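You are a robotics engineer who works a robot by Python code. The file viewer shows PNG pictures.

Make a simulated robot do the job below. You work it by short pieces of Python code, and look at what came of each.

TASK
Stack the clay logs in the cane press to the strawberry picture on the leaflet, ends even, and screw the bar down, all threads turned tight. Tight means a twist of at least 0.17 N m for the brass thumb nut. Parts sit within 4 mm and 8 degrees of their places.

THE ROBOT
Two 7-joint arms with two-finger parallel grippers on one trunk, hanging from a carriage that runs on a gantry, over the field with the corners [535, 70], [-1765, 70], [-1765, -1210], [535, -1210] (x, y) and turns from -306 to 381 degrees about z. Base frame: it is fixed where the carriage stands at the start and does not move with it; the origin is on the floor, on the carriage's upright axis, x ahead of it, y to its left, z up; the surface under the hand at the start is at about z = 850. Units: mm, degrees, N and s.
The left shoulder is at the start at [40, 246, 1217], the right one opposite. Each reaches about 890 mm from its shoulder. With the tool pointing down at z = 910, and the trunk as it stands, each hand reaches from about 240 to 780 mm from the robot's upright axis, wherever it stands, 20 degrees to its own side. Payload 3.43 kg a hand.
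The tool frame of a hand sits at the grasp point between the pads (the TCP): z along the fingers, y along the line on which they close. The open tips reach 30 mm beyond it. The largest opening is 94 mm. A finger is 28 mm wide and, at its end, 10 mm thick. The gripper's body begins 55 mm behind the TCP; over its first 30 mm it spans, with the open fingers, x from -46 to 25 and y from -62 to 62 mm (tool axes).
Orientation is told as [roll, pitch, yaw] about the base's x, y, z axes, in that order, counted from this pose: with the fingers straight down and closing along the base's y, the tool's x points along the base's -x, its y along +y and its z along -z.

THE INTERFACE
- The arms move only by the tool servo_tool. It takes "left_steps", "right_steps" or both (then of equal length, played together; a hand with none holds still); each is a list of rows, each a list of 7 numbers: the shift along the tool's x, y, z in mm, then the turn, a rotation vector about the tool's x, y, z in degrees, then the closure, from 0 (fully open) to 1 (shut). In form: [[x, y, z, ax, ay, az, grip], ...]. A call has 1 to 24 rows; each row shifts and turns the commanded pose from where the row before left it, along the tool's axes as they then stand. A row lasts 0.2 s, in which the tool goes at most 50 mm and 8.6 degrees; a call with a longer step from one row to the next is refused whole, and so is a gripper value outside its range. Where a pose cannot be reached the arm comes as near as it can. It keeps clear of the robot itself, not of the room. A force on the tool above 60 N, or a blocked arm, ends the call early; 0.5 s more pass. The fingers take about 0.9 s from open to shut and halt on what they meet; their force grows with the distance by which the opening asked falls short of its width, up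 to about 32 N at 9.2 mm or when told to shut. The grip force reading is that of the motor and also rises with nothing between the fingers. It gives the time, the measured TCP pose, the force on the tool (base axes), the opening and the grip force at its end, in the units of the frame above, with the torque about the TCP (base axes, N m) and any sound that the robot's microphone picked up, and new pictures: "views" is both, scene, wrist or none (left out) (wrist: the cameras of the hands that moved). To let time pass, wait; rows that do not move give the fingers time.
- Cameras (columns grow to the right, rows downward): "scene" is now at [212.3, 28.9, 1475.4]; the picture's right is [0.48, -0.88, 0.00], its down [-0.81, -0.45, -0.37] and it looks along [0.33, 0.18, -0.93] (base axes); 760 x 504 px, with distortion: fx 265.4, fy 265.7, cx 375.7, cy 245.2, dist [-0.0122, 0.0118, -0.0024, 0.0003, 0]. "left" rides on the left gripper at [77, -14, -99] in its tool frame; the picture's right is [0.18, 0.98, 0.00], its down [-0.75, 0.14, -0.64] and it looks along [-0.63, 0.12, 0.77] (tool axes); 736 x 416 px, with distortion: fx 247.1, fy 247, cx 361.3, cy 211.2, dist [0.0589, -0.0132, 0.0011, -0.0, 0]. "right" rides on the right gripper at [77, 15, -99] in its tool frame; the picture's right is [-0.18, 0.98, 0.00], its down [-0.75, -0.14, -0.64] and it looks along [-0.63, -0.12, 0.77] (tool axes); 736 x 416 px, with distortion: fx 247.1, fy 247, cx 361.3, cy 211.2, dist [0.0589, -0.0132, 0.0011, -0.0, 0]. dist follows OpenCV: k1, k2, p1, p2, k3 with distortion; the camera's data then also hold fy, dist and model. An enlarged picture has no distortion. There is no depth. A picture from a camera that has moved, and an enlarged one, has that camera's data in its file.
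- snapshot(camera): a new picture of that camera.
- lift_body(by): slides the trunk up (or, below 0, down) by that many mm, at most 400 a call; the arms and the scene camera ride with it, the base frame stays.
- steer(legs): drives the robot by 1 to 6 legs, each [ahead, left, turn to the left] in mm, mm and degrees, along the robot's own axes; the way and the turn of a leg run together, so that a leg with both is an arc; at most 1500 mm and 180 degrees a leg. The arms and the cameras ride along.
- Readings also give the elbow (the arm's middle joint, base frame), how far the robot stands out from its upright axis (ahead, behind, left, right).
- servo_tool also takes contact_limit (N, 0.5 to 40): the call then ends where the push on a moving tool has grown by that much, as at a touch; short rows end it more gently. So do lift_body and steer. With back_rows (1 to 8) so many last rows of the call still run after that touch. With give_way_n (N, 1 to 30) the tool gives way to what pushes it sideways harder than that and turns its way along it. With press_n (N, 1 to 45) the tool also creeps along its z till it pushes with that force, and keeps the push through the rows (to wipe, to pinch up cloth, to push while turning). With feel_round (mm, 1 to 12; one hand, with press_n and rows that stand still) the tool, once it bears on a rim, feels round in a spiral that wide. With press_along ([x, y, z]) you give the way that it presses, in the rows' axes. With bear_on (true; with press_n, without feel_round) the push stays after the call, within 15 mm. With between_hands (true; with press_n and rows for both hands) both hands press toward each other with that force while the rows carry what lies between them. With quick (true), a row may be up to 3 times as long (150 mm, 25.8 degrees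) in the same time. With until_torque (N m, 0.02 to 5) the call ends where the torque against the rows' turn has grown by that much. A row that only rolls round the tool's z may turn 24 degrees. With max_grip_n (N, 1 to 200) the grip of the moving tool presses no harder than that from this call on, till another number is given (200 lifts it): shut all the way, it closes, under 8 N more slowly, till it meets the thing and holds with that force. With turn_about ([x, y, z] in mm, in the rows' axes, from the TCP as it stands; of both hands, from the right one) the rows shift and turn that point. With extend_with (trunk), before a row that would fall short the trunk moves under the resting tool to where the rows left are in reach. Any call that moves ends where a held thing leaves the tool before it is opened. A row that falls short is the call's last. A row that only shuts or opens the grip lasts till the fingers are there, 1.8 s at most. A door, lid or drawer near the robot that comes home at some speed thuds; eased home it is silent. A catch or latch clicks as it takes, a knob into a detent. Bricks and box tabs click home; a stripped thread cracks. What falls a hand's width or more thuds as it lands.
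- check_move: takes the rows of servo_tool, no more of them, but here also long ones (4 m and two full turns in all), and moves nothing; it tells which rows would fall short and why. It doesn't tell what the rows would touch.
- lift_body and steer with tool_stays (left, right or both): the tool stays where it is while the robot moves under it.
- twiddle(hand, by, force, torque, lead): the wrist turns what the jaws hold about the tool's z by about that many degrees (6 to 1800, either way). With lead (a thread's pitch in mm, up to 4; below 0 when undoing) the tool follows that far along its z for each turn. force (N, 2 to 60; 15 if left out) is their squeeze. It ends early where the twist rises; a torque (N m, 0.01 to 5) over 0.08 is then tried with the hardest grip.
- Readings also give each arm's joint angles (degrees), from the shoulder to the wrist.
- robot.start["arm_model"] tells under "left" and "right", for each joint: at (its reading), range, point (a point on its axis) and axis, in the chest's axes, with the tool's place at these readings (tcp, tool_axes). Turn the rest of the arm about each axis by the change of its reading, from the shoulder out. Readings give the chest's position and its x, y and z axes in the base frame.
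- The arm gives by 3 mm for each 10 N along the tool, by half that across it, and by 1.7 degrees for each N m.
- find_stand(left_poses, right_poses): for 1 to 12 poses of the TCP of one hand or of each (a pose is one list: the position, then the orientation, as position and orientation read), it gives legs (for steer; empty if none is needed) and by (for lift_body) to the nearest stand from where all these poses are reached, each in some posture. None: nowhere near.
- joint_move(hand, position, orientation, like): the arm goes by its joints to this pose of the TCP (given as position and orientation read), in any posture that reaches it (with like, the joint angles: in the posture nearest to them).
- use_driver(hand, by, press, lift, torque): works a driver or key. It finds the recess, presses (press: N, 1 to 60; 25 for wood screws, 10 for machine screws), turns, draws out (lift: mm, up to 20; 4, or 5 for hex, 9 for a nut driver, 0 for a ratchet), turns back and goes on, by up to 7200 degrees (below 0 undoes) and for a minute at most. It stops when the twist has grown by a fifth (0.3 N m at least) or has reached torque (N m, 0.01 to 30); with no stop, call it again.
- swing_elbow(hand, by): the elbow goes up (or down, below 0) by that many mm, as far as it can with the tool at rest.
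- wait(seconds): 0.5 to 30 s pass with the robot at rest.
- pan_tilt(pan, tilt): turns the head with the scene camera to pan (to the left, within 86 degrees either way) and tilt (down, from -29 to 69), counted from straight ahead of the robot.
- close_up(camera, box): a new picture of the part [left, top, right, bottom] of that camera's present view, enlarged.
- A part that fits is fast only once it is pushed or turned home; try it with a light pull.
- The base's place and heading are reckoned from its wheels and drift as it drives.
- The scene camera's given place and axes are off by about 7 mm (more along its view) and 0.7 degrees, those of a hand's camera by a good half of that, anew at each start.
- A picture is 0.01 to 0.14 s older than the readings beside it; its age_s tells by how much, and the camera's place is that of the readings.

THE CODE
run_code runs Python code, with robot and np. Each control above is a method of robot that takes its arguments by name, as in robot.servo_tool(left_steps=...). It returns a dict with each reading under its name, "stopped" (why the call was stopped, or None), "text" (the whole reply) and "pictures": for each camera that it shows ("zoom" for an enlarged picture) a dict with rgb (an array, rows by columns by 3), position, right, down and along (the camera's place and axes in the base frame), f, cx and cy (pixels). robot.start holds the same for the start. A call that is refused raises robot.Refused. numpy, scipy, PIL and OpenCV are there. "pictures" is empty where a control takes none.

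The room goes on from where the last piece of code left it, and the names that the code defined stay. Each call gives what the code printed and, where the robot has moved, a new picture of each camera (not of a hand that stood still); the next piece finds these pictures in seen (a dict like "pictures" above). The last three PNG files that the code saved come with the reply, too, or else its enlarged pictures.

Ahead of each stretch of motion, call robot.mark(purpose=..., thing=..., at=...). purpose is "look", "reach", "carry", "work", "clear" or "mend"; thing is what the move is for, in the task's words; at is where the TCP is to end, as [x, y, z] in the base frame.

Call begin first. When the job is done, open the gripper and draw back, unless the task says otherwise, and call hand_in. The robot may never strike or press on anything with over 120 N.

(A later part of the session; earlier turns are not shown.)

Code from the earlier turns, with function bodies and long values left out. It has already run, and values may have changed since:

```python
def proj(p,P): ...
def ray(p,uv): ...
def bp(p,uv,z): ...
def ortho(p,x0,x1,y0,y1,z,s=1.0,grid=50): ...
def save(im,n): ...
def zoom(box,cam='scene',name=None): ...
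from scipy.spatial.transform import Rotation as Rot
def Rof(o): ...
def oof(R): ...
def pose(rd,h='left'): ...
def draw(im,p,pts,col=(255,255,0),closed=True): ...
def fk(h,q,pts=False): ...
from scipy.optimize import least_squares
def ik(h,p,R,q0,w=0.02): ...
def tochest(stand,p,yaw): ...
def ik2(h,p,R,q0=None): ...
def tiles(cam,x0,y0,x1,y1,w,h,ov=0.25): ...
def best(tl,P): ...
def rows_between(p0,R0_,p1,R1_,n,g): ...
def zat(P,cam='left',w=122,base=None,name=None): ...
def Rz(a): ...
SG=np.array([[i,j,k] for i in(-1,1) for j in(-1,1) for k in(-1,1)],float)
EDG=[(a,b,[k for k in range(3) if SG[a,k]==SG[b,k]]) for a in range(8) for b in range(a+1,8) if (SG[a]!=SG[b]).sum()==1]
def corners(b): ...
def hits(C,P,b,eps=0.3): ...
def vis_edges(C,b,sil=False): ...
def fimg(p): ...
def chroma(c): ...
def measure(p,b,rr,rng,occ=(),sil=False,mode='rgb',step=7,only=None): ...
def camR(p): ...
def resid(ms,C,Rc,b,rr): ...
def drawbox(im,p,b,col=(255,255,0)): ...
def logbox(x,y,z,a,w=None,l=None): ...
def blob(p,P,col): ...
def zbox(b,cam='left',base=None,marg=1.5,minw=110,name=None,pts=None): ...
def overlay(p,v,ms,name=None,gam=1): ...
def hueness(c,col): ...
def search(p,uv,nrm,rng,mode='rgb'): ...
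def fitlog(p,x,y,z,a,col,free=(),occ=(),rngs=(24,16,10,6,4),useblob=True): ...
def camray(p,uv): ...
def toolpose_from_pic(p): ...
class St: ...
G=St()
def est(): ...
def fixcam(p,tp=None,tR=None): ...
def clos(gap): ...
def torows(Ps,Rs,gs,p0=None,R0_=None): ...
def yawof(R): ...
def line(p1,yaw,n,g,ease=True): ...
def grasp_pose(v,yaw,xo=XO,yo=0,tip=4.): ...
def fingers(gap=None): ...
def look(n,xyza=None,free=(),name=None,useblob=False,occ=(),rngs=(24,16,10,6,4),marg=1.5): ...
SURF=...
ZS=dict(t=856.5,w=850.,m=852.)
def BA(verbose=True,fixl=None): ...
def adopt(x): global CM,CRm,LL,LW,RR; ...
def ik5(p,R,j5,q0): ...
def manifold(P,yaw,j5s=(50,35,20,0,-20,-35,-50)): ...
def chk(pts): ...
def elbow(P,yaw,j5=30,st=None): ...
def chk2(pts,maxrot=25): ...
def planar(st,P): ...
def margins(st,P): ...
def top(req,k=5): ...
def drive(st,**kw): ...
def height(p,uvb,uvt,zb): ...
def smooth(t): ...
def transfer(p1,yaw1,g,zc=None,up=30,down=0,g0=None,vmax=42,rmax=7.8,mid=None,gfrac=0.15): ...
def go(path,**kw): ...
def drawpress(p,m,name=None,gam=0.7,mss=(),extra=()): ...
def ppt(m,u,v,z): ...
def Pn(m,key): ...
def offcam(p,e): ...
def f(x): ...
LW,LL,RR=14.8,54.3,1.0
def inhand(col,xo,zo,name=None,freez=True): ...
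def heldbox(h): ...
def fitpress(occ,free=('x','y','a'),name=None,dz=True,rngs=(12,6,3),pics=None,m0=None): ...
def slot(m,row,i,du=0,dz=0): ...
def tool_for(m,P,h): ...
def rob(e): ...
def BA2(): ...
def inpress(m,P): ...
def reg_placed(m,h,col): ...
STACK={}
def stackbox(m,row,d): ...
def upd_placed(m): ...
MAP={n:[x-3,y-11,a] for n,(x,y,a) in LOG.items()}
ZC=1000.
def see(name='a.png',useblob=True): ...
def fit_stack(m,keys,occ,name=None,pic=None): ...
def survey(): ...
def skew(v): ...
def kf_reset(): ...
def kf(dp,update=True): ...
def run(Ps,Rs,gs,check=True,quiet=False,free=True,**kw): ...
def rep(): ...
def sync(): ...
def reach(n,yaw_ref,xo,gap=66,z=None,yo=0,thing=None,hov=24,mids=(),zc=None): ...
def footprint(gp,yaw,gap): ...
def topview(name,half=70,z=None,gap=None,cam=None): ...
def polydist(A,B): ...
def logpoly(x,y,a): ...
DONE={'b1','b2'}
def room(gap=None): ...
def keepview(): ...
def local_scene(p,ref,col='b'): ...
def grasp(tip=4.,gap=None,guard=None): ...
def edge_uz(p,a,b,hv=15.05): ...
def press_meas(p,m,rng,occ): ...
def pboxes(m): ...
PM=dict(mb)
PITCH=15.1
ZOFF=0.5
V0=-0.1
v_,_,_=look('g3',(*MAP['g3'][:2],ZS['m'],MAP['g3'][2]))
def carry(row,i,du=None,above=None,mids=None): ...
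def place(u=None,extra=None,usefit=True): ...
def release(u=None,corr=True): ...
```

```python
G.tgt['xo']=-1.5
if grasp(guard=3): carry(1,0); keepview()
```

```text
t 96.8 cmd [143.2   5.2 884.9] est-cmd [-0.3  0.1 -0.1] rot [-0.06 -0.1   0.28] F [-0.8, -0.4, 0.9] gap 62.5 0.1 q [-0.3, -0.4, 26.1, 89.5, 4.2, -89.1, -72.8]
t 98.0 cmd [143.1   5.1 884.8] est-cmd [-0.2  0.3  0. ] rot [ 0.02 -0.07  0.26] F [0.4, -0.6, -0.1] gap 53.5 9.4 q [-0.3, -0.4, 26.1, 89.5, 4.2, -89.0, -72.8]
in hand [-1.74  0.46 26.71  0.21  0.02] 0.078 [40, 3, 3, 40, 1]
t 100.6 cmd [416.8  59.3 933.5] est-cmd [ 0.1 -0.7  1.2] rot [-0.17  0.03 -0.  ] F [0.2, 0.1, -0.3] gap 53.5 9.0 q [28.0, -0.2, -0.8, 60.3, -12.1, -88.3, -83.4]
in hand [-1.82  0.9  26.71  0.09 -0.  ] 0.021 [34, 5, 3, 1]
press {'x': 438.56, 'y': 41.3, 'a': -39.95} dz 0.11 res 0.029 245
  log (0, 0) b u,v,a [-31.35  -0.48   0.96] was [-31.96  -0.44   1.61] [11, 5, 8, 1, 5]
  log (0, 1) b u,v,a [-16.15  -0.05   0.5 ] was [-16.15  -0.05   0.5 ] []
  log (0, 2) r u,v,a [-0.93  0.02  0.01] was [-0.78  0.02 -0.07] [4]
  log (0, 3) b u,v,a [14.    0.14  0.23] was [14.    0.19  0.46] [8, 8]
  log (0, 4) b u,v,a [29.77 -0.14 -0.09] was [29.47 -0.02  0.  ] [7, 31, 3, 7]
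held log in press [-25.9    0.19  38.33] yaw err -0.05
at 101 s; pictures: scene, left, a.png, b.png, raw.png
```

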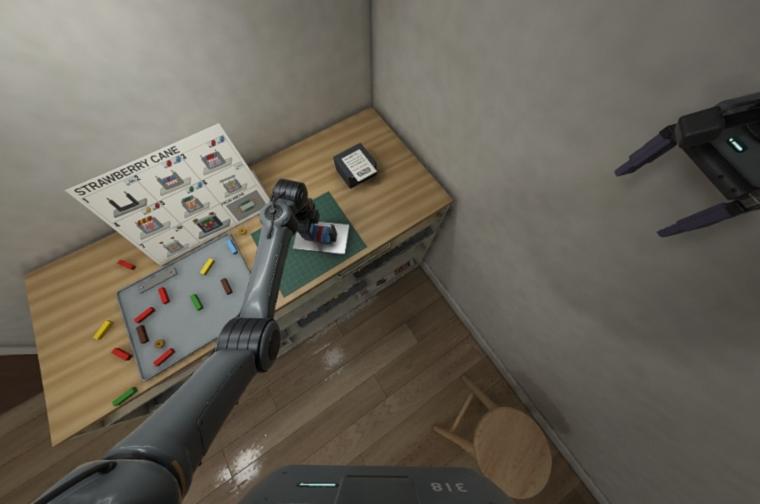

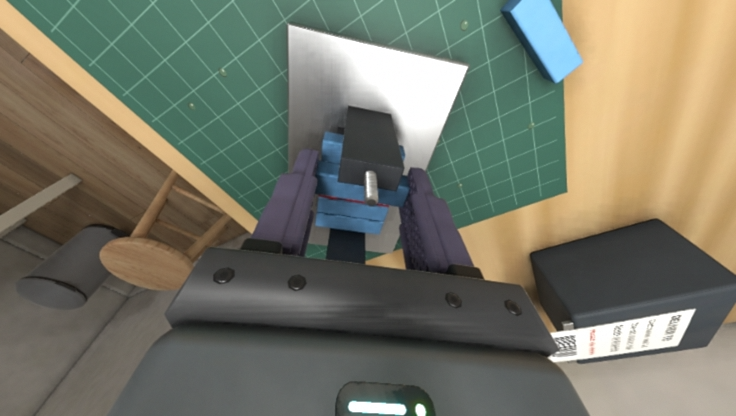

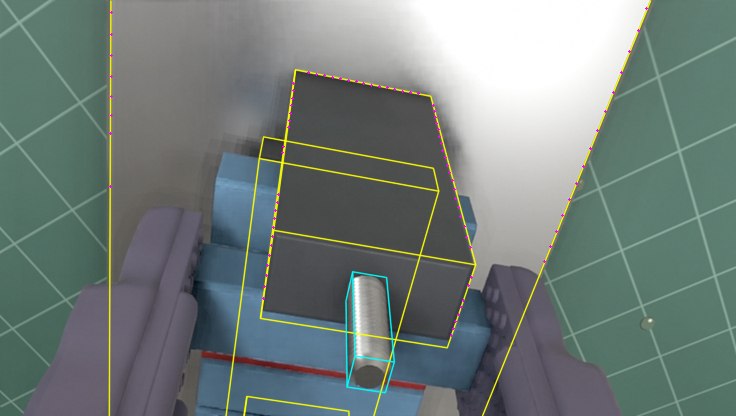

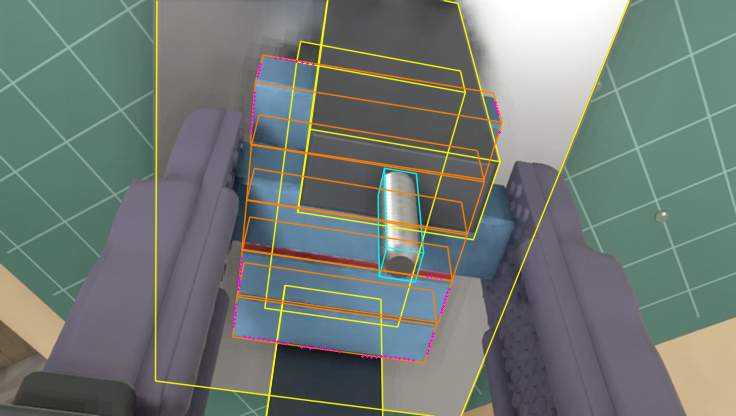

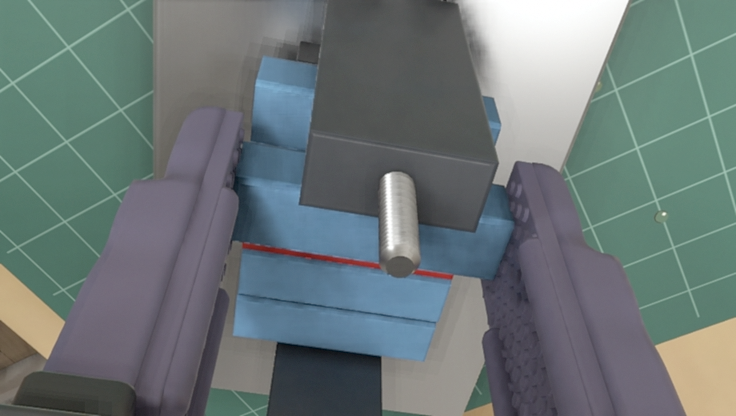

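```python
if place():
    release(); v=reach('r6',100,9,gap=64,mids=[[200,0,960]]); room(); topview('b.png')
```

```text
target u -30.8 from [-25.9   -0.42  38.33] room to post 62.05
t 101.9 cmd [413.4  62.3 918.9] est-cmd [0.5 0.9 1.1] rot [-0.12 -0.03 -0.04] F [0.2, 1.3, 0.3] gap 53.5 8.4 q [28.8, 0.4, -0.9, 56.6, -12.0, -85.3, -83.6]
in hand [-3.02  0.58 26.71 -4.5   0.09] 0.134 [7, 6, 4, 8, 9]
press {'x': 438.59, 'y': 41.28, 'a': -40.07} dz 0.8 res 0.045 222
log in press (z over seat) [-29.89   1.1    0.12]
t 102.9 cmd [412.1  62.2 919.3] est-cmd [-0.5 -0.4  0.2] rot [-0.15 -0.13 -0.  ] F [-0.1, 0.4, 0.3] gap 62.6 0.1 q [28.4, 0.5, -0.6, 57.3, -12.2, -85.5, -83.7]
t 108.0 cmd [-142.1  -35.5  908.8] est-cmd [-0.8  0.6 -2.2] rot [-0.06  0.13 -0.14] F [-0.4, 0.1, 0.0] gap 64.9 0.0 q [1.8, 5.7, 61.6, 85.7, 30.4, -91.9, -46.5]
r6 {'x': -142.69, 'y': -40.84, 'z': 858.2, 'a': 12.0, 'w': 14.85, 'l': 54.37} 0.192 [5, 40, 10, 40, 4, 10]
in tool [ 5.81  0.96 48.35] dyaw 0.19 free z 857.42
room [(57.8, 'k1'), (60.9, 'r4')] fingers x -188.6 -100.6 y -54.5 -9.6
at 108 s; pictures: scene, left, a.png, b.png
```

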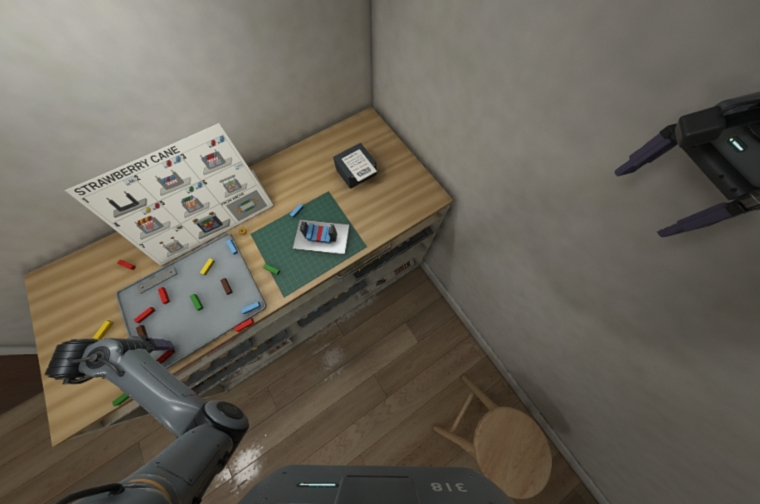

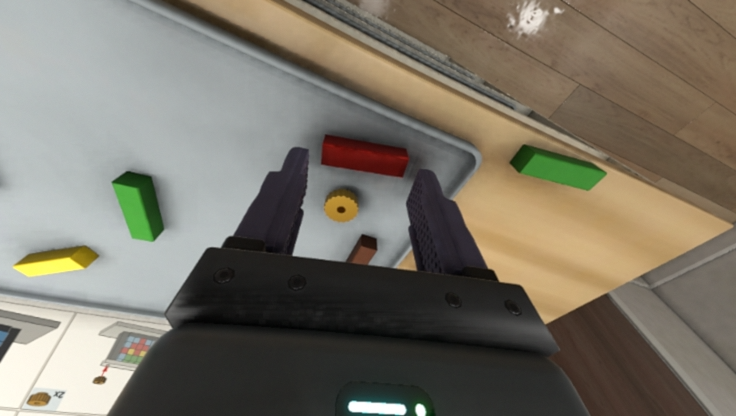

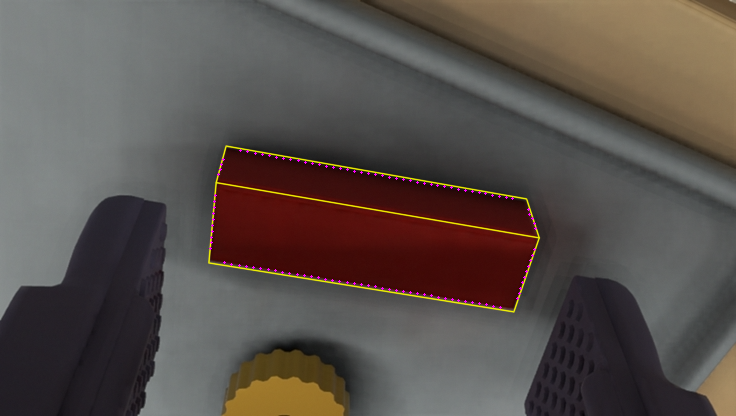

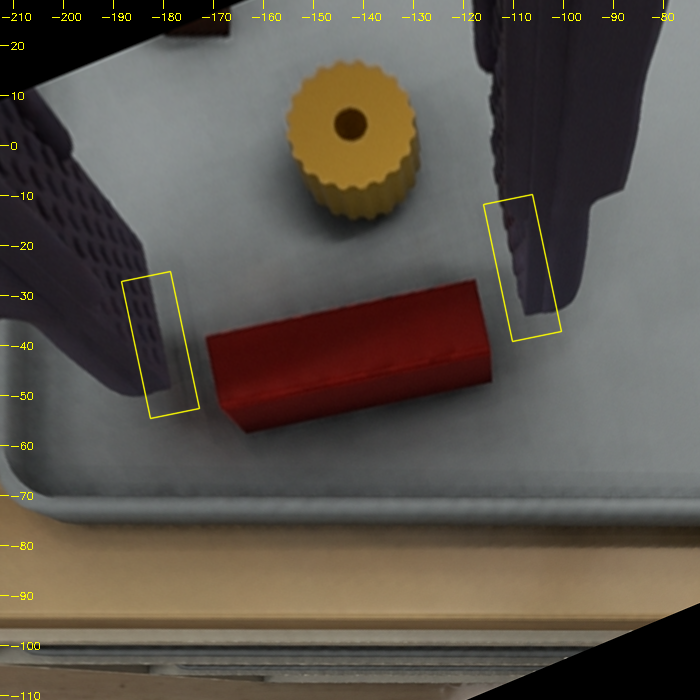

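```python
EXTRA=[]
def note_logs(ns,upd=True):
    o={}
    for n in ns:
        try:
            v_,ms,_=look(n,(*MAP[n][:2],ZS[SURF[n]],MAP[n][2]),useblob=True,marg=1.9); o[n]=(v_,ms)
            if upd and sum(len(e[1]) for e in ms)>50: MAP[n]=[v_['x'],v_['y'],v_['a']]
        except Exception as ex: print(n,'not seen',ex)
    if 'ms' in G.tgt: o[G.tgt['n']]=(G.tgt['v'],G.tgt['ms'])
    EXTRA.append(dict(tp=G.ep.copy(),tR=G.eR.copy(),obs=o,q=G.r['left_joint angles'],st=G.r['robot x, y, heading']))
note_logs(['g1','g2','y2'])
_inhand=inhand
def inhand(col,xo,zo,name=None,freez=True):
    raw=zbox((G.ep+G.eR@[xo,0,zo],G.eR,np.array([8,28,8.])),base=fixcam(G.base),marg=1.4)
    p=fixcam(raw,np.zeros(3),np.eye(3)); gap=G.r['left_finger_gap']
    occ=[(np.array([0,s*(gap/2+6.5),-12.]),np.eye(3),np.array([13.5,5,42.])) for s in(-1,1)]
    B=pboxes(PM); occ+=[(G.eR.T@(B[k][0]-G.ep),G.eR.T@B[k][1],B[k][2]+1.2) for k in('A','sA')]
    t=np.array([xo,0.3,zo,0,0.])
    bx=lambda t:(t[:3],Rot.from_euler('zx',[t[3],t[4]],degrees=True).as_matrix(),np.array([LW/2,LL/2,LW/2]))
    for rng in((20,10,6,4) if freez else (8,6,4)):
        ms=measure(p,bx(t),RR,rng,occ,True,col)
        f=lambda t:np.r_[resid(ms,p['position'],camR(p),bx(t),RR),(0.02 if freez else 0.5)*(t[0]-xo),0.3*(t[1]-.3),(0.6 if freez else 10)*(t[2]-zo),0.2*t[3],0.5*t[4]]
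        s=least_squares(f,t,loss='soft_l1',f_scale=0.15); t=s.x
    if name:
        im=(255*(p['rgb']/255.)**0.7).astype(np.uint8); drawbox(im,p,bx(t)); save(im,name)
    print('in hand',t,round(float(np.median(np.abs(s.fun))),3),[len(m[1]) for m in ms]); return t
if grasp(): carry(1,1,mids=[[200,0,962]]); keepview()
```

```text
g1 {'x': -268.66, 'y': -79.77, 'z': 853.2, 'a': 6.87, 'w': 14.85, 'l': 54.37} 0.05 [9, 36, 12, 37, 12, 7]
g2 {'x': -7.45, 'y': 62.28, 'z': 858.2, 'a': 94.22, 'w': 14.85, 'l': 54.37} 0.102 [7, 9, 17, 22]
y2 {'x': 63.25, 'y': 154.51, 'z': 858.2, 'a': 32.88, 'w': 14.85, 'l': 54.37} 0.096 [2, 32, 19, 12, 11]
t 110.4 cmd [-144.   -32.3  886. ] est-cmd [-0.5  0.3  1.9] rot [-0.08  0.09  0.08] F [1.0, 0.2, 0.4] gap 53.4 8.5 q [3.8, 5.9, 63.4, 81.4, 29.3, -88.3, -46.9]
in hand [ 9.24  0.44 28.99  0.15 -0.82] 0.141 [40, 13, 15, 8, 40, 8]
t 115.3 cmd [436.   43.2 939.8] est-cmd [0.4 1.8 0.7] rot [ 0.02  0.18 -0.16] F [0.4, -0.1, 0.3] gap 53.4 8.8 q [27.7, -1.5, -3.6, 61.5, -9.1, -89.3, -83.3]
in hand [ 9.25  0.44 28.99 -0.21 -0.96] 0.076 [40, 15, 15, 8, 29, 8]
press {'x': 438.03, 'y': 42.5, 'a': -40.08} dz 0.45 res 0.038 264
  log (1, 0) b u,v,a [-31.78  -0.63  -1.36] was [-30.8  -0.1   0. ] [26, 8, 25, 3]
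held log in press [-12.19   1.28  41.56] yaw err -0.07
at 115 s; pictures: scene, left, a.png, b.png, raw.png
```

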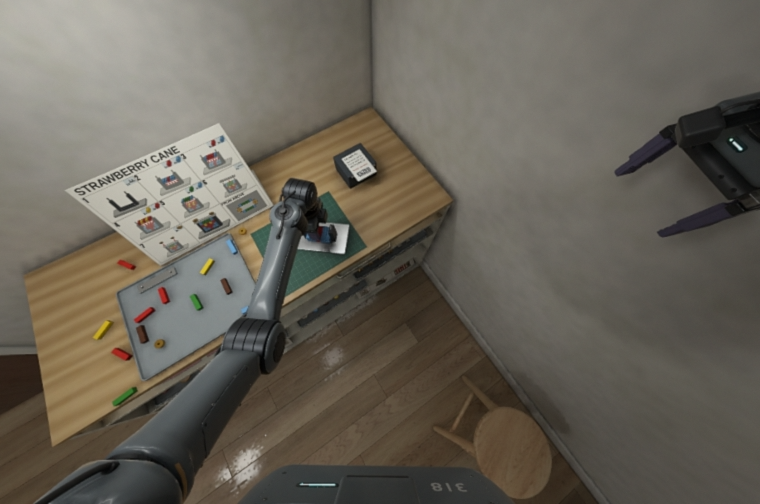

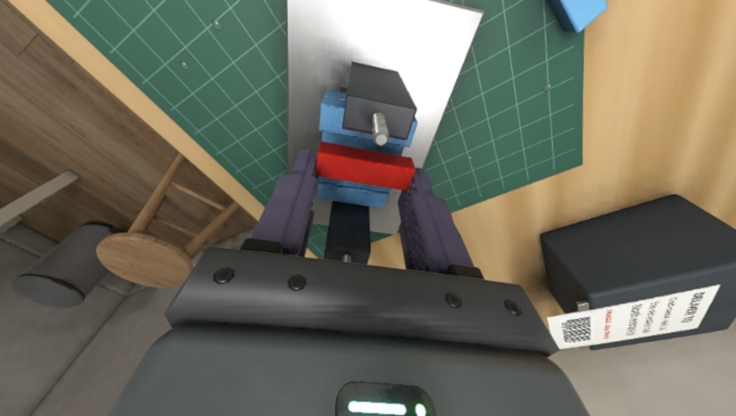

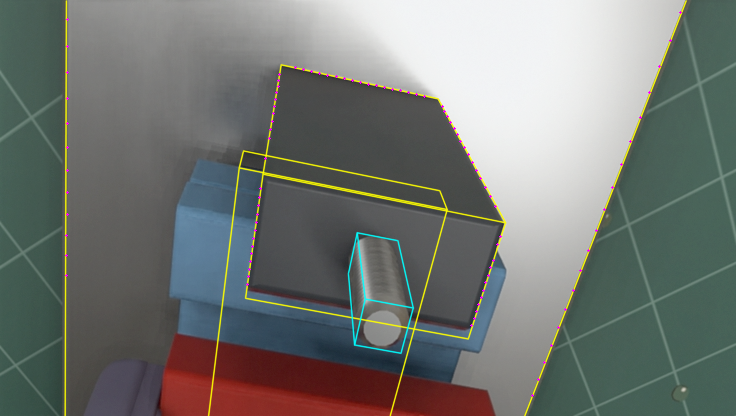

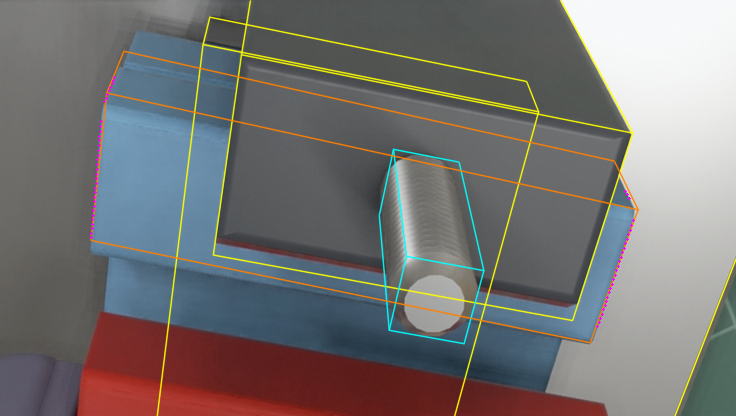

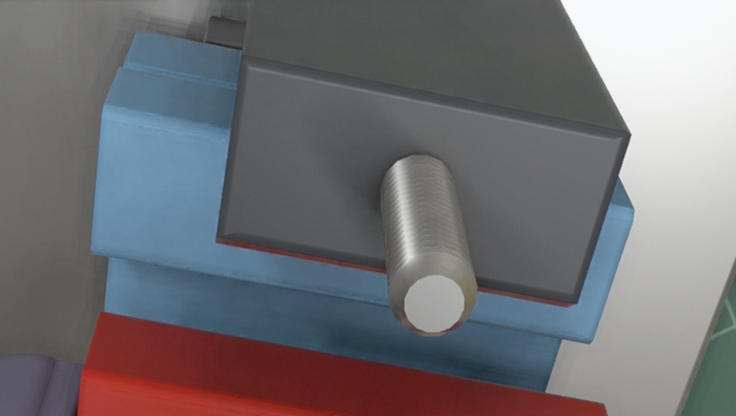

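```python
LONG=[i for i,(a,c,_) in enumerate(EDG) if SG[a,0]!=SG[c,0]]; ENDS=[i for i in range(12) if i not in LONG]
def fit_stack(m,keys,occ,name=None,pic=None):
    base=fixcam(G.base); out={}
    pts=np.concatenate([corners(stackbox(m,k[0],STACK[k])) for k in keys])
    p=fixcam(pic or zbox(None,base=base,pts=pts,marg=1.35,minw=130)); B=pboxes(m); allms=[]
    for k in keys:
        d=dict(STACK[k]); oc=list(occ)+[(B[j][0],B[j][1],B[j][2]+(1.2 if j[0]=='s' else 0)) for j in('A','B','sA','sB')]+[(lambda b:(b[0],b[1],b[2]-0.8))(stackbox(m,j[0],STACK[j])) for j in STACK if j!=k]
        x=np.array([d['u'],d['v'],d['a']]); x0=x.copy(); bx=lambda x:stackbox(m,k[0],dict(u=x[0],v=x[1],a=x[2]))
        far=[i for i in LONG if SG[EDG[i][0],2]==1 and SG[EDG[i][0],1]==-1]   # top edge on the side of post B
        for rng in(12,7,4):
            m1=measure(p,bx(x),RR,rng,oc,True,'rgb',step=5,only=far); m2=measure(p,bx(x),RR,rng,oc,True,d['col'],step=5,only=ENDS)
            s=least_squares(lambda y:np.r_[resid(m1,p['position'],camR(p),bx([y[0],x[1],y[1]]),RR),0.3*(y[0]-x0[0]),0.6*y[1]],x[[0,2]],loss='soft_l1',f_scale=0.15); x[[0,2]]=s.x
            s=least_squares(lambda y:np.r_[resid(m2,p['position'],camR(p),bx([x[0],y[0],x[2]]),RR),0.3*(y[0]-x0[1])],x[[1]],loss='soft_l1',f_scale=0.15); x[1]=s.x[0]
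        out[k]=x; allms.append(m1+m2); print('  log',k,d['col'],'u,v,a',x,'was',x0,[len(e[1]) for e in m1],[len(e[1]) for e in m2])
    if name:
        drawpress(p,m,name,mss=allms,extra=[stackbox(m,k[0],dict(u=x[0],v=x[1],a=x[2])) for k,x in out.items()])
    return out
G.fs=fit_stack(G.m,[(1,0)],fingers()+[heldbox(G.h)],'c.png')
assert abs(G.fs[(1,0)][0]+30.9)<0.9
if place():
    release(); v=reach('r2',0,9,gap=63); room(); topview('b.png')
```

```text
log (1, 0) b u,v,a [-31.03  -0.69   0.12] was [-30.8  -0.1   0. ] [28] [26, 8, 25, 3]
target u -16.08 from [-12.19   1.14  41.56] room to post 47.33
t 116.5 cmd [432.4  45.2 921.8] est-cmd [ 1.   0.1 -0.4] rot [ 0.04  0.23 -0.04] F [-0.1, 0.0, 0.1] gap 53.4 9.3 q [27.9, -1.1, -3.8, 58.4, -9.1, -86.3, -83.2]
in hand [ 9.35  0.4  28.99  0.09 -0.58] 0.103 [3, 15, 11, 1]
press {'x': 438.66, 'y': 42.62, 'a': -39.93} dz -0.65 res 0.045 242
log in press (z over seat) [-15.19  -1.03   0.33]
t 117.6 cmd [432.6  46.5 921.4] est-cmd [-0.  -0.2  0.4] rot [ 0.04  0.18 -0.02] F [0.3, 0.2, 0.0] gap 62.4 0.0 q [28.1, -1.1, -3.7, 58.1, -9.2, -86.2, -83.3]
t 121.5 cmd [-77.  142.5 908.8] est-cmd [-0.6 -0.1  0.4] rot [-0.3  -0.   -0.19] F [-0.4, 1.3, 0.3] gap 62.4 0.0 q [19.0, 24.1, 48.1, 52.6, -6.6, -83.1, -102.6]
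r2 {'x': -84.84, 'y': 140.17, 'z': 858.2, 'a': 89.89, 'w': 14.85, 'l': 54.37} 0.084 [10, 40, 4, 40, 10, 5]
in tool [ 7.24 -1.99 51.03] dyaw 0.38 free z 858.44
room [(37.2, 'r3'), (46.1, 'g2')] fingers x -89.9 -61.8 y 98.6 181.7
at 121 s; pictures: scene, left, c.png, a.png, b.png
```

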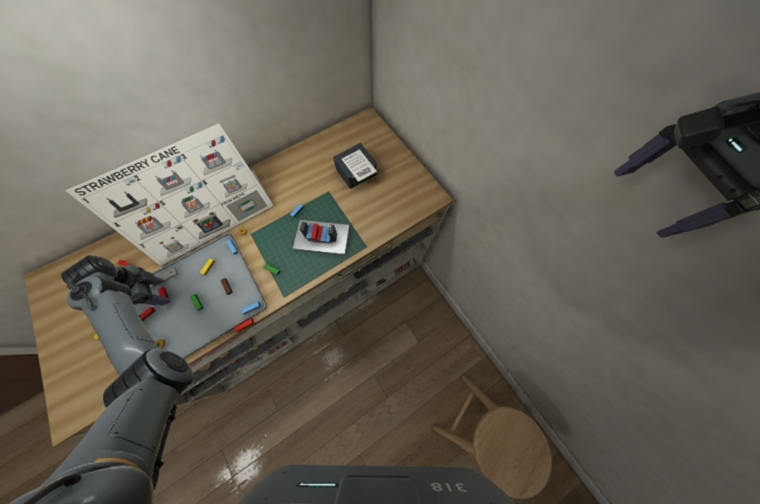

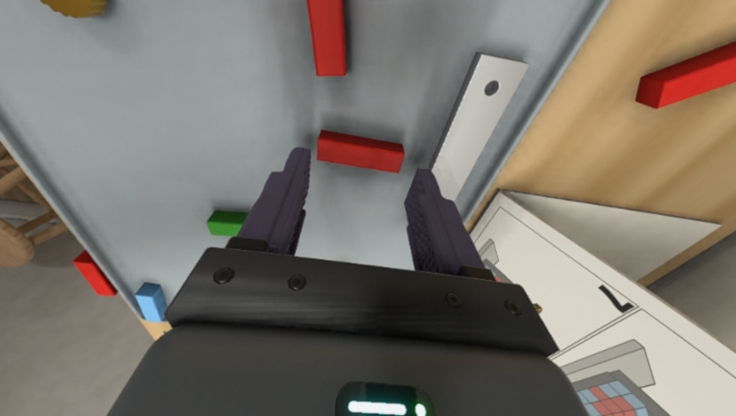

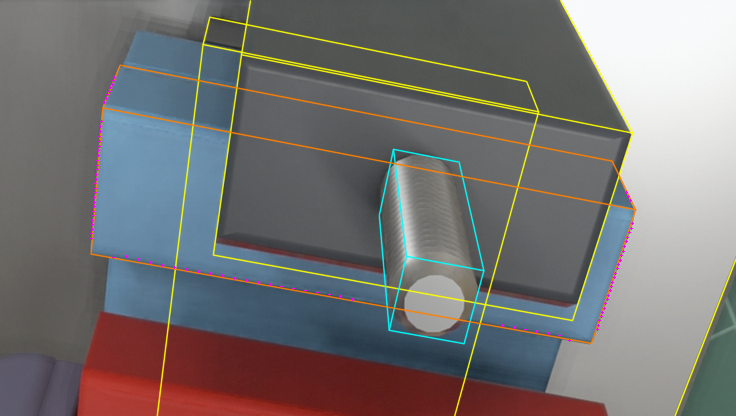

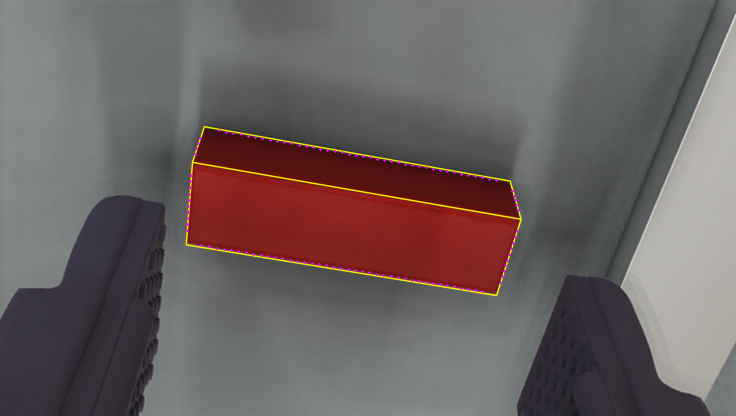

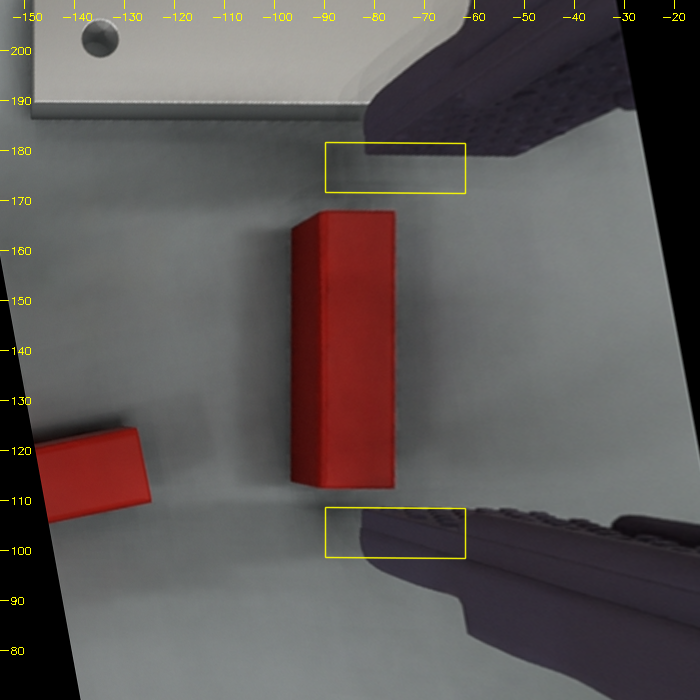

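```python
note_logs(['r3','r1'])
if grasp(): carry(1,2); keepview()
```

```text
r3 {'x': -141.28, 'y': 114.16, 'z': 858.2, 'a': 10.74, 'w': 14.85, 'l': 54.37} 0.24 [14, 14]
r1 {'x': -160.3, 'y': 315.26, 'z': 853.2, 'a': 124.52, 'w': 14.85, 'l': 54.37} 0.073 [6, 7, 26, 32]
t 123.7 cmd [-75.4 140.2 884.5] est-cmd [-0.4 -0.2  1.3] rot [-0.04 -0.03 -0.06] F [0.2, -1.4, 3.4] gap 53.3 8.8 q [19.5, 24.7, 47.3, 47.4, -6.3, -78.4, -102.0]
in hand [ 9.37  0.45 26.54 -0.5  -1.22] 0.114 [40, 13, 15, 8, 40, 8]
t 127.5 cmd [447.7  33.4 937.4] est-cmd [-0.2 -2.   1. ] rot [-0.16  0.01 -0.1 ] F [-0.2, -0.5, 1.0] gap 53.3 9.3 q [27.5, -2.2, -4.5, 61.3, -12.0, -89.1, -79.4]
in hand [ 9.41  0.4  26.54 -0.43 -1.08] 0.074 [40, 15, 15, 8, 40, 8]
press {'x': 437.8, 'y': 40.89, 'a': -39.96} dz 0.13 res 0.043 238
  log (1, 0) b u,v,a [-30.97  -0.58   0.37] was [-31.03  -0.69   0.12] [40] [21, 4, 20]
  log (1, 1) r u,v,a [-15.91   0.03  -0.04] was [-16.08  -0.1    0.  ] [40] [18, 17]
held log in press [ 4.17 -0.69 42.1 ] yaw err -0.14
at 128 s; pictures: scene, left, h.png, a.png, b.png
```

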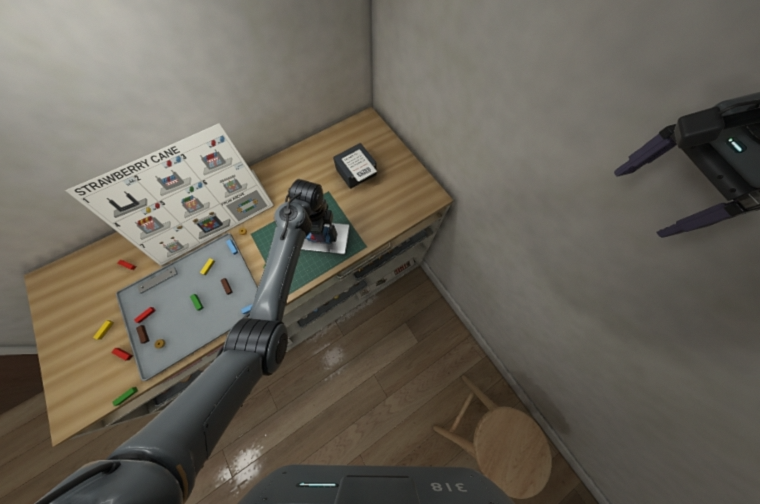

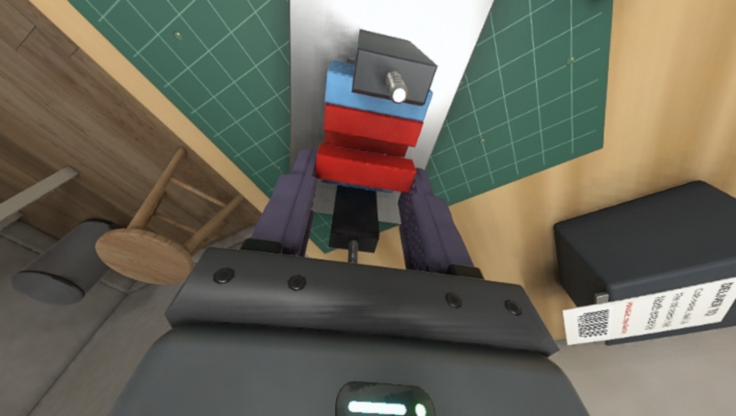

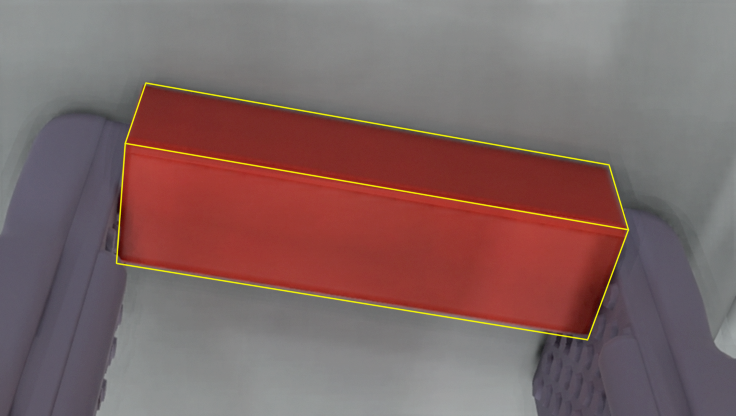

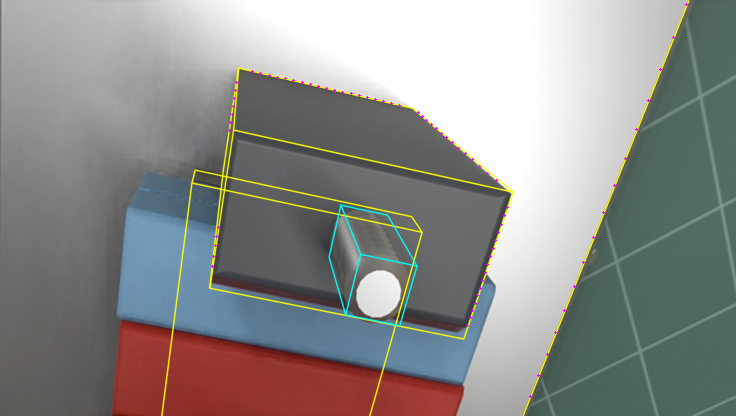

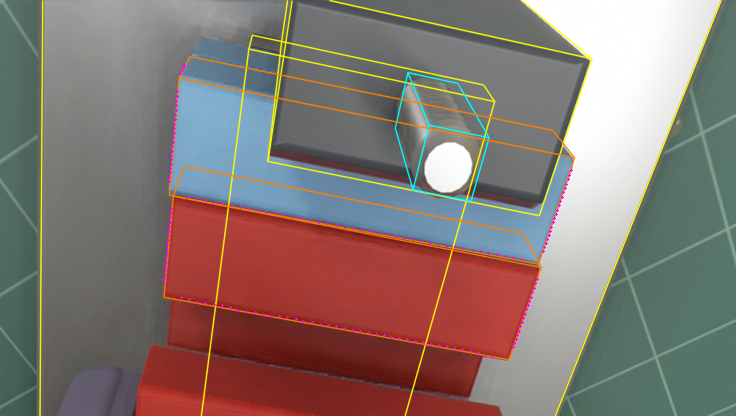

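```python
if place():
    release(); v=reach('r7',-90,9,gap=66); room(); topview('b.png')
```

```text
target u -0.96 from [ 4.17 -0.79 42.1 ] room to post 32.21
STOPPED: stopped in row 4 (left hand): the force on the tool changed by as much as was asked; the c
t 129.3 cmd [444.3  36.3 919.9] est-cmd [ 0.4 -0.9 -0. ] rot [-0.13 -0.02 -0.22] F [-0.4, -1.5, -0.4] gap 53.3 9.0 q [27.9, -2.3, -5.0, 58.0, -6.1, -86.0, -84.7]
in hand [ 9.49  0.43 26.54 -0.63 -1.14] 0.023 [40, 14, 15, 3]
press {'x': 438.48, 'y': 41.39, 'a': -39.98} dz 0.81 res 0.045 236
log in press (z over seat) [-0.87 -0.34  0.04]
t 129.8 cmd [444.3  36.3 919.9] est-cmd [ 0.3 -0.9 -0.1] rot [-0.13 -0.02 -0.21] F [0.0, -0.8, -0.6] gap 62.4 0.0 q [27.9, -2.3, -5.0, 58.0, -6.1, -86.0, -84.7]
t 133.2 cmd [ 92.7 -97.  903.8] est-cmd [-0.9 -1.2  0.1] rot [-0.03  0.1  -0.12] F [-1.0, 0.1, -0.2] gap 66.4 0.1 q [-12.4, -12.1, 41.7, 108.3, -30.7, -91.3, -160.7]
r7 {'x': 91.28, 'y': -88.4, 'z': 853.2, 'a': 176.8, 'w': 14.85, 'l': 54.37} 0.09 [5, 14, 10, 40, 4, 10]
in tool [ 9.82 -0.77 50.63] dyaw -1.08 free z 853.63
room [(28.5, 'b4'), (118.0, 'k2')] fingers x 47.1 134.5 y -113.8 -81.0
at 133 s; pictures: scene, left, a.png, b.png
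```

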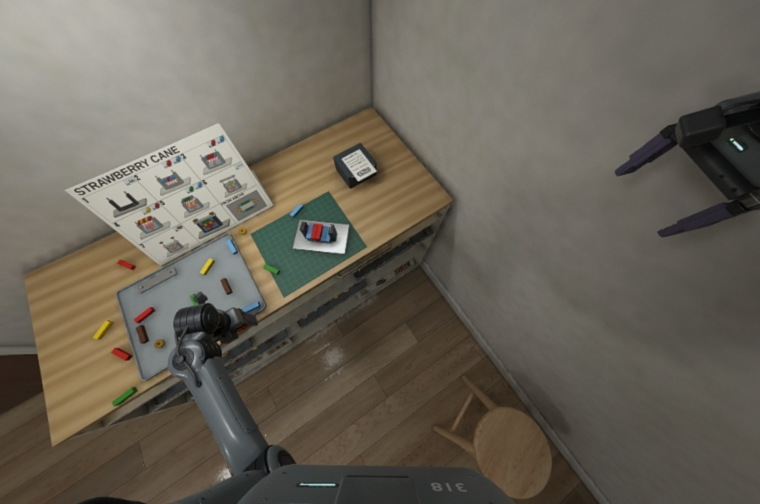

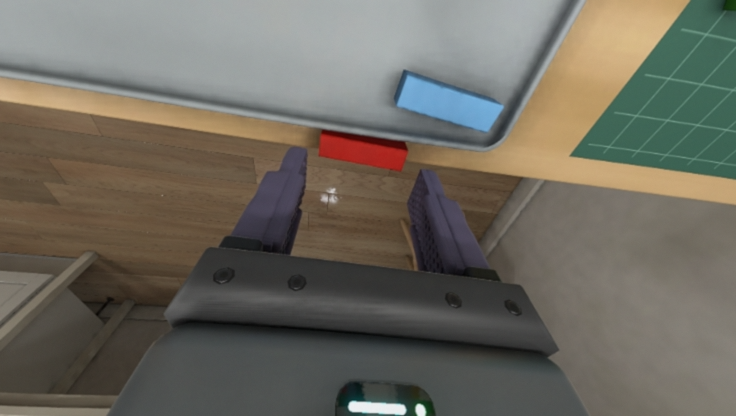

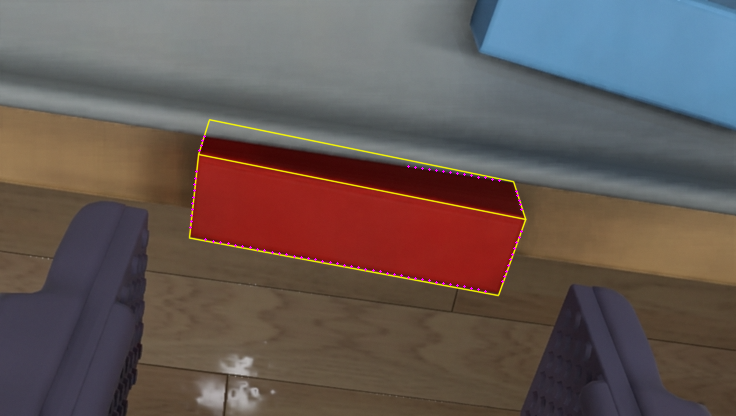

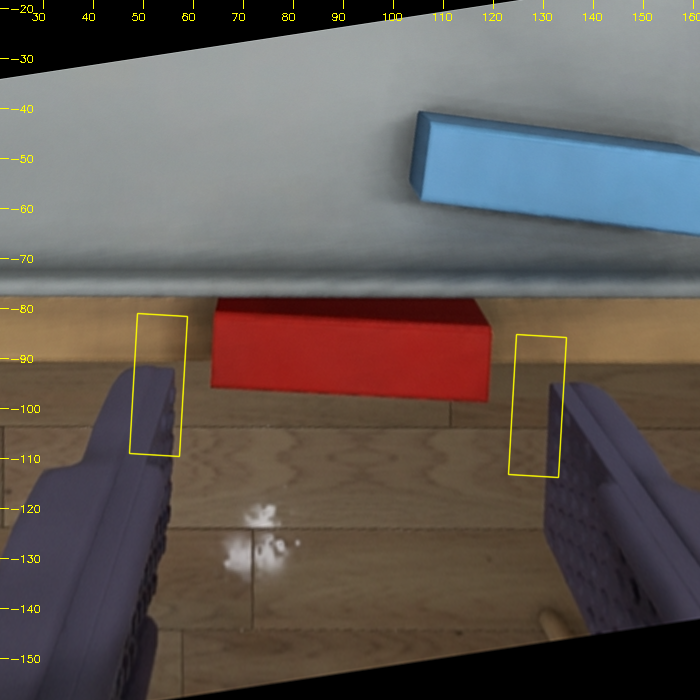

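```python
note_logs(['b4'])
p=fixcam(zoom([380,20,600,170],'left')); save(ortho(p,95,195,-85,-15,860,8,10),'c.png'); print(p['position'])
if grasp(guard=3): carry(1,3); keepview()
save(ortho(p,95,195,-85,-15,860,8,10),'c.png')
```

```text
b4 {'x': 131.93, 'y': -52.19, 'z': 858.2, 'a': 172.8, 'w': 14.85, 'l': 54.37} 0.07 [6, 40, 13, 40, 13, 3]
[  79.41  -17.65 1003.07]
t 134.7 cmd [ 91.4 -96.6 879.8] est-cmd [-0.2 -1.   0.7] rot [-0.12  0.17  0.09] F [-0.1, -1.1, 1.8] gap 66.4 0.1 q [-12.9, -8.9, 41.1, 103.3, -38.6, -87.2, -152.5]
t 136.3 cmd [ 91.3 -96.9 880.1] est-cmd [ 0.7 -1.   0.7] rot [-0.14  0.03  0.02] F [-0.5, 0.2, 0.1] gap 53.4 8.9 q [-13.0, -9.0, 41.0, 103.4, -38.5, -87.2, -152.5]
in hand [10.06  0.32 26.19  0.06 -0.11] 0.016 [40, 13, 13, 4, 8]
t 139.6 cmd [459.8  23.2 937. ] est-cmd [ 0.7  0.7 -1.3] rot [-0.09  0.14  0.08] F [-0.4, 0.2, -0.4] gap 53.6 9.0 q [27.8, -2.9, -6.1, 60.5, -11.7, -88.6, -77.7]
in hand [ 9.92  0.32 26.19 -0.05 -0.24] 0.132 [40, 15, 15, 8, 40, 8]
press {'x': 439.01, 'y': 41.63, 'a': -40.05} dz -0.07 res 0.061 225
  log (1, 0) b u,v,a [-31.13  -0.59   0.34] was [-30.97  -0.58   0.37] [40] [17, 2, 16]
  log (1, 1) r u,v,a [-16.25   0.03  -0.01] was [-15.91   0.03  -0.04] [40] [15, 14]
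  log (1, 2) r u,v,a [-0.67  0.18 -0.02] was [-0.87 -0.34  0.  ] [40] [13, 12]
held log in press [17.86  0.46 40.02] yaw err 0.14
at 140 s; pictures: scene, left, a.png, b.png, c.png
```

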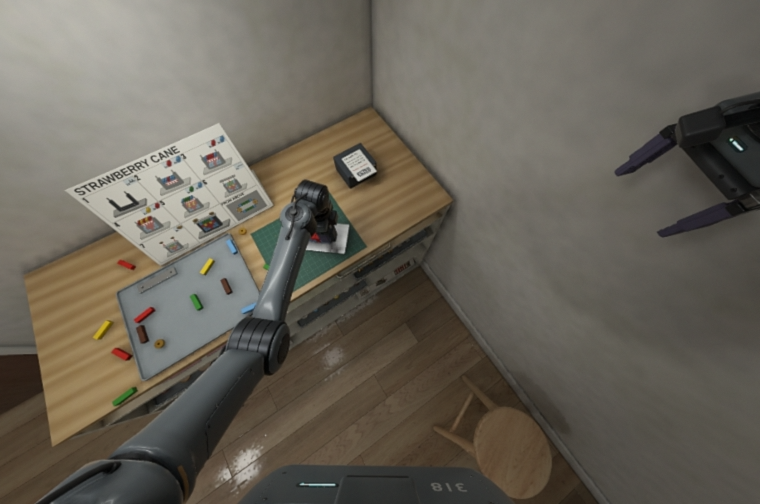

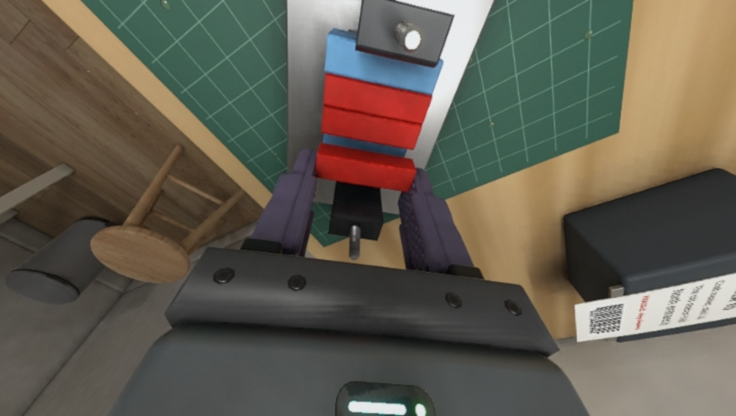

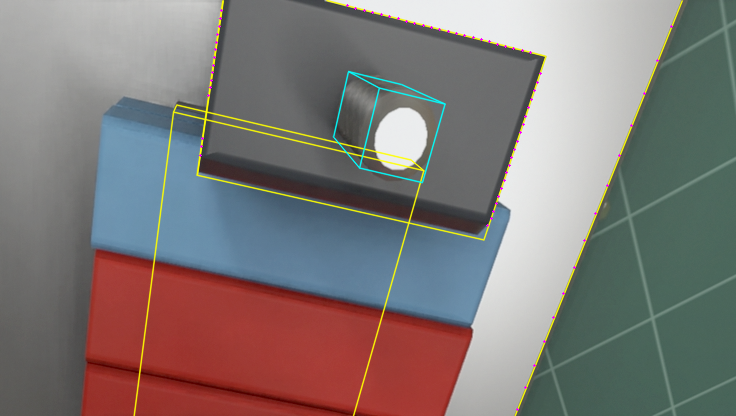

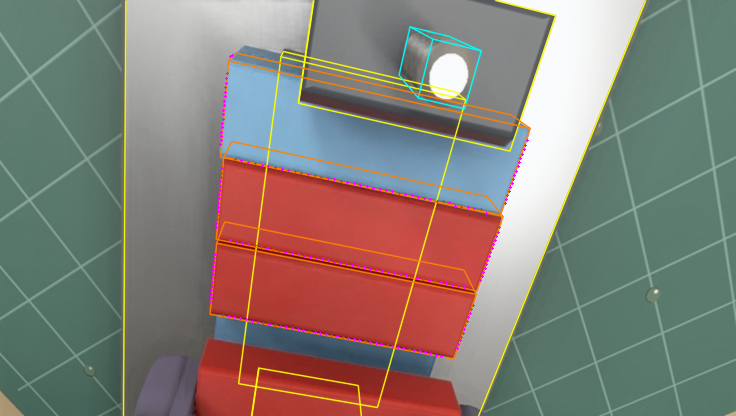

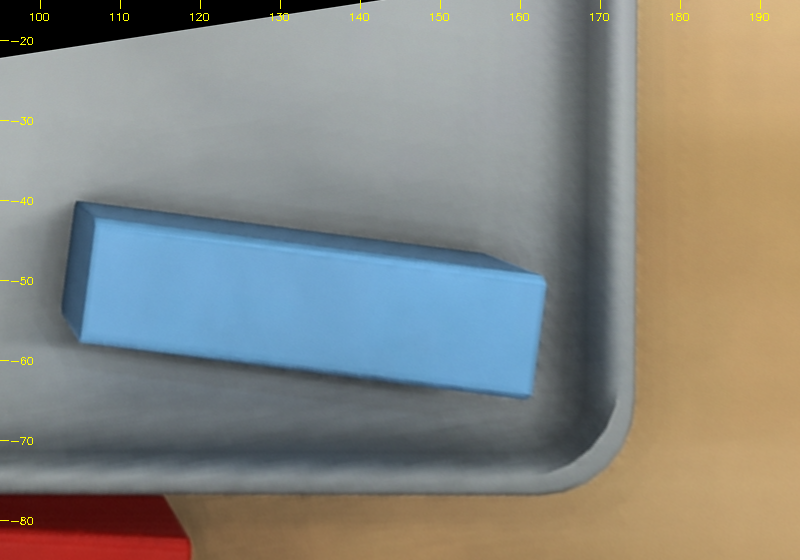

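```python
if place():
    release()
    x,y,a=MAP['b4']; MAP['b4']=[x+1.0,y+2.5,a]
    vb=dict(x=x+1.0,y=y+2.5,z=ZS['t'],a=a); G.tgt=dict(n='b4',xo=9,yo=0,gap=64,v=vb); G.thing='blue clay log'; sync()
    corner=logpoly(vb['x'],vb['y'],a)[:,0].max()
    hp=np.array([corner+3-32,vb['y']+7,865.6+30+7])
    d=hp[:2]-G.p[:2]; d/=np.linalg.norm(d)
    path=transfer(hp,90,clos(64),up=ZC-G.p[2],down=25,mid=[[*(G.p[:2]+d*85),ZC],[270,-15,945]],g0=G.g)
    robot.mark(purpose="reach",thing="blue clay log",at=[float(hp[0]-8),float(hp[1]),884.8])
    go(path); v=see()
    p=fixcam(zbox(None,base=fixcam(G.base),pts=[[150,-80,860],[185,-80,860],[150,-20,860],[185,-20,860]],marg=1.3)); save(ortho(p,120,195,-90,-15,860,9,10),'b.png'); save(p['rgb'],'c.png'); print(p['position'])
```

```text
target u 14.28 from [17.86  0.45 40.02] room to post 16.97
t 140.7 cmd [456.9  25.2 919.7] est-cmd [ 0.1 -1.1 -0.3] rot [-0.03  0.05  0.15] F [0.3, -1.2, 0.3] gap 53.6 8.7 q [28.0, -2.4, -6.4, 57.7, -11.7, -85.8, -77.8]
in hand [10.12  0.32 26.19 -0.   -0.13] 0.014 [40, 15, 15, 8]
press {'x': 438.96, 'y': 41.09, 'a': -39.88} dz 0.42 res 0.058 233
log in press (z over seat) [14.63 -1.14  0.44]
t 141.8 cmd [457.6  25.7 919.2] est-cmd [-0.8 -0.4  0. ] rot [-0.02  0.05  0.15] F [0.2, -0.1, 0.0] gap 62.4 0.0 q [28.3, -2.4, -6.4, 57.3, -11.7, -85.7, -77.8]
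t 146.5 cmd [131.8 -42.7 902.6] est-cmd [0.1 1.4 1. ] rot [-0.03  0.1  -0.01] F [0.0, 0.7, 0.5] gap 63.7 0.0 q [-6.9, -0.5, 18.0, 98.7, 37.1, -92.6, -21.2]
b4 {'x': 131.13, 'y': -47.23, 'z': 858.2, 'a': 173.01, 'w': 14.85, 'l': 54.37} 0.158 [6, 40, 39, 9, 5]
in tool [ 5.96  0.76 45.38] dyaw -6.97 free z 857.1
[ 147.64 -121.19 1002.84]
at 146 s; pictures: scene, left, a.png, b.png, c.png
```

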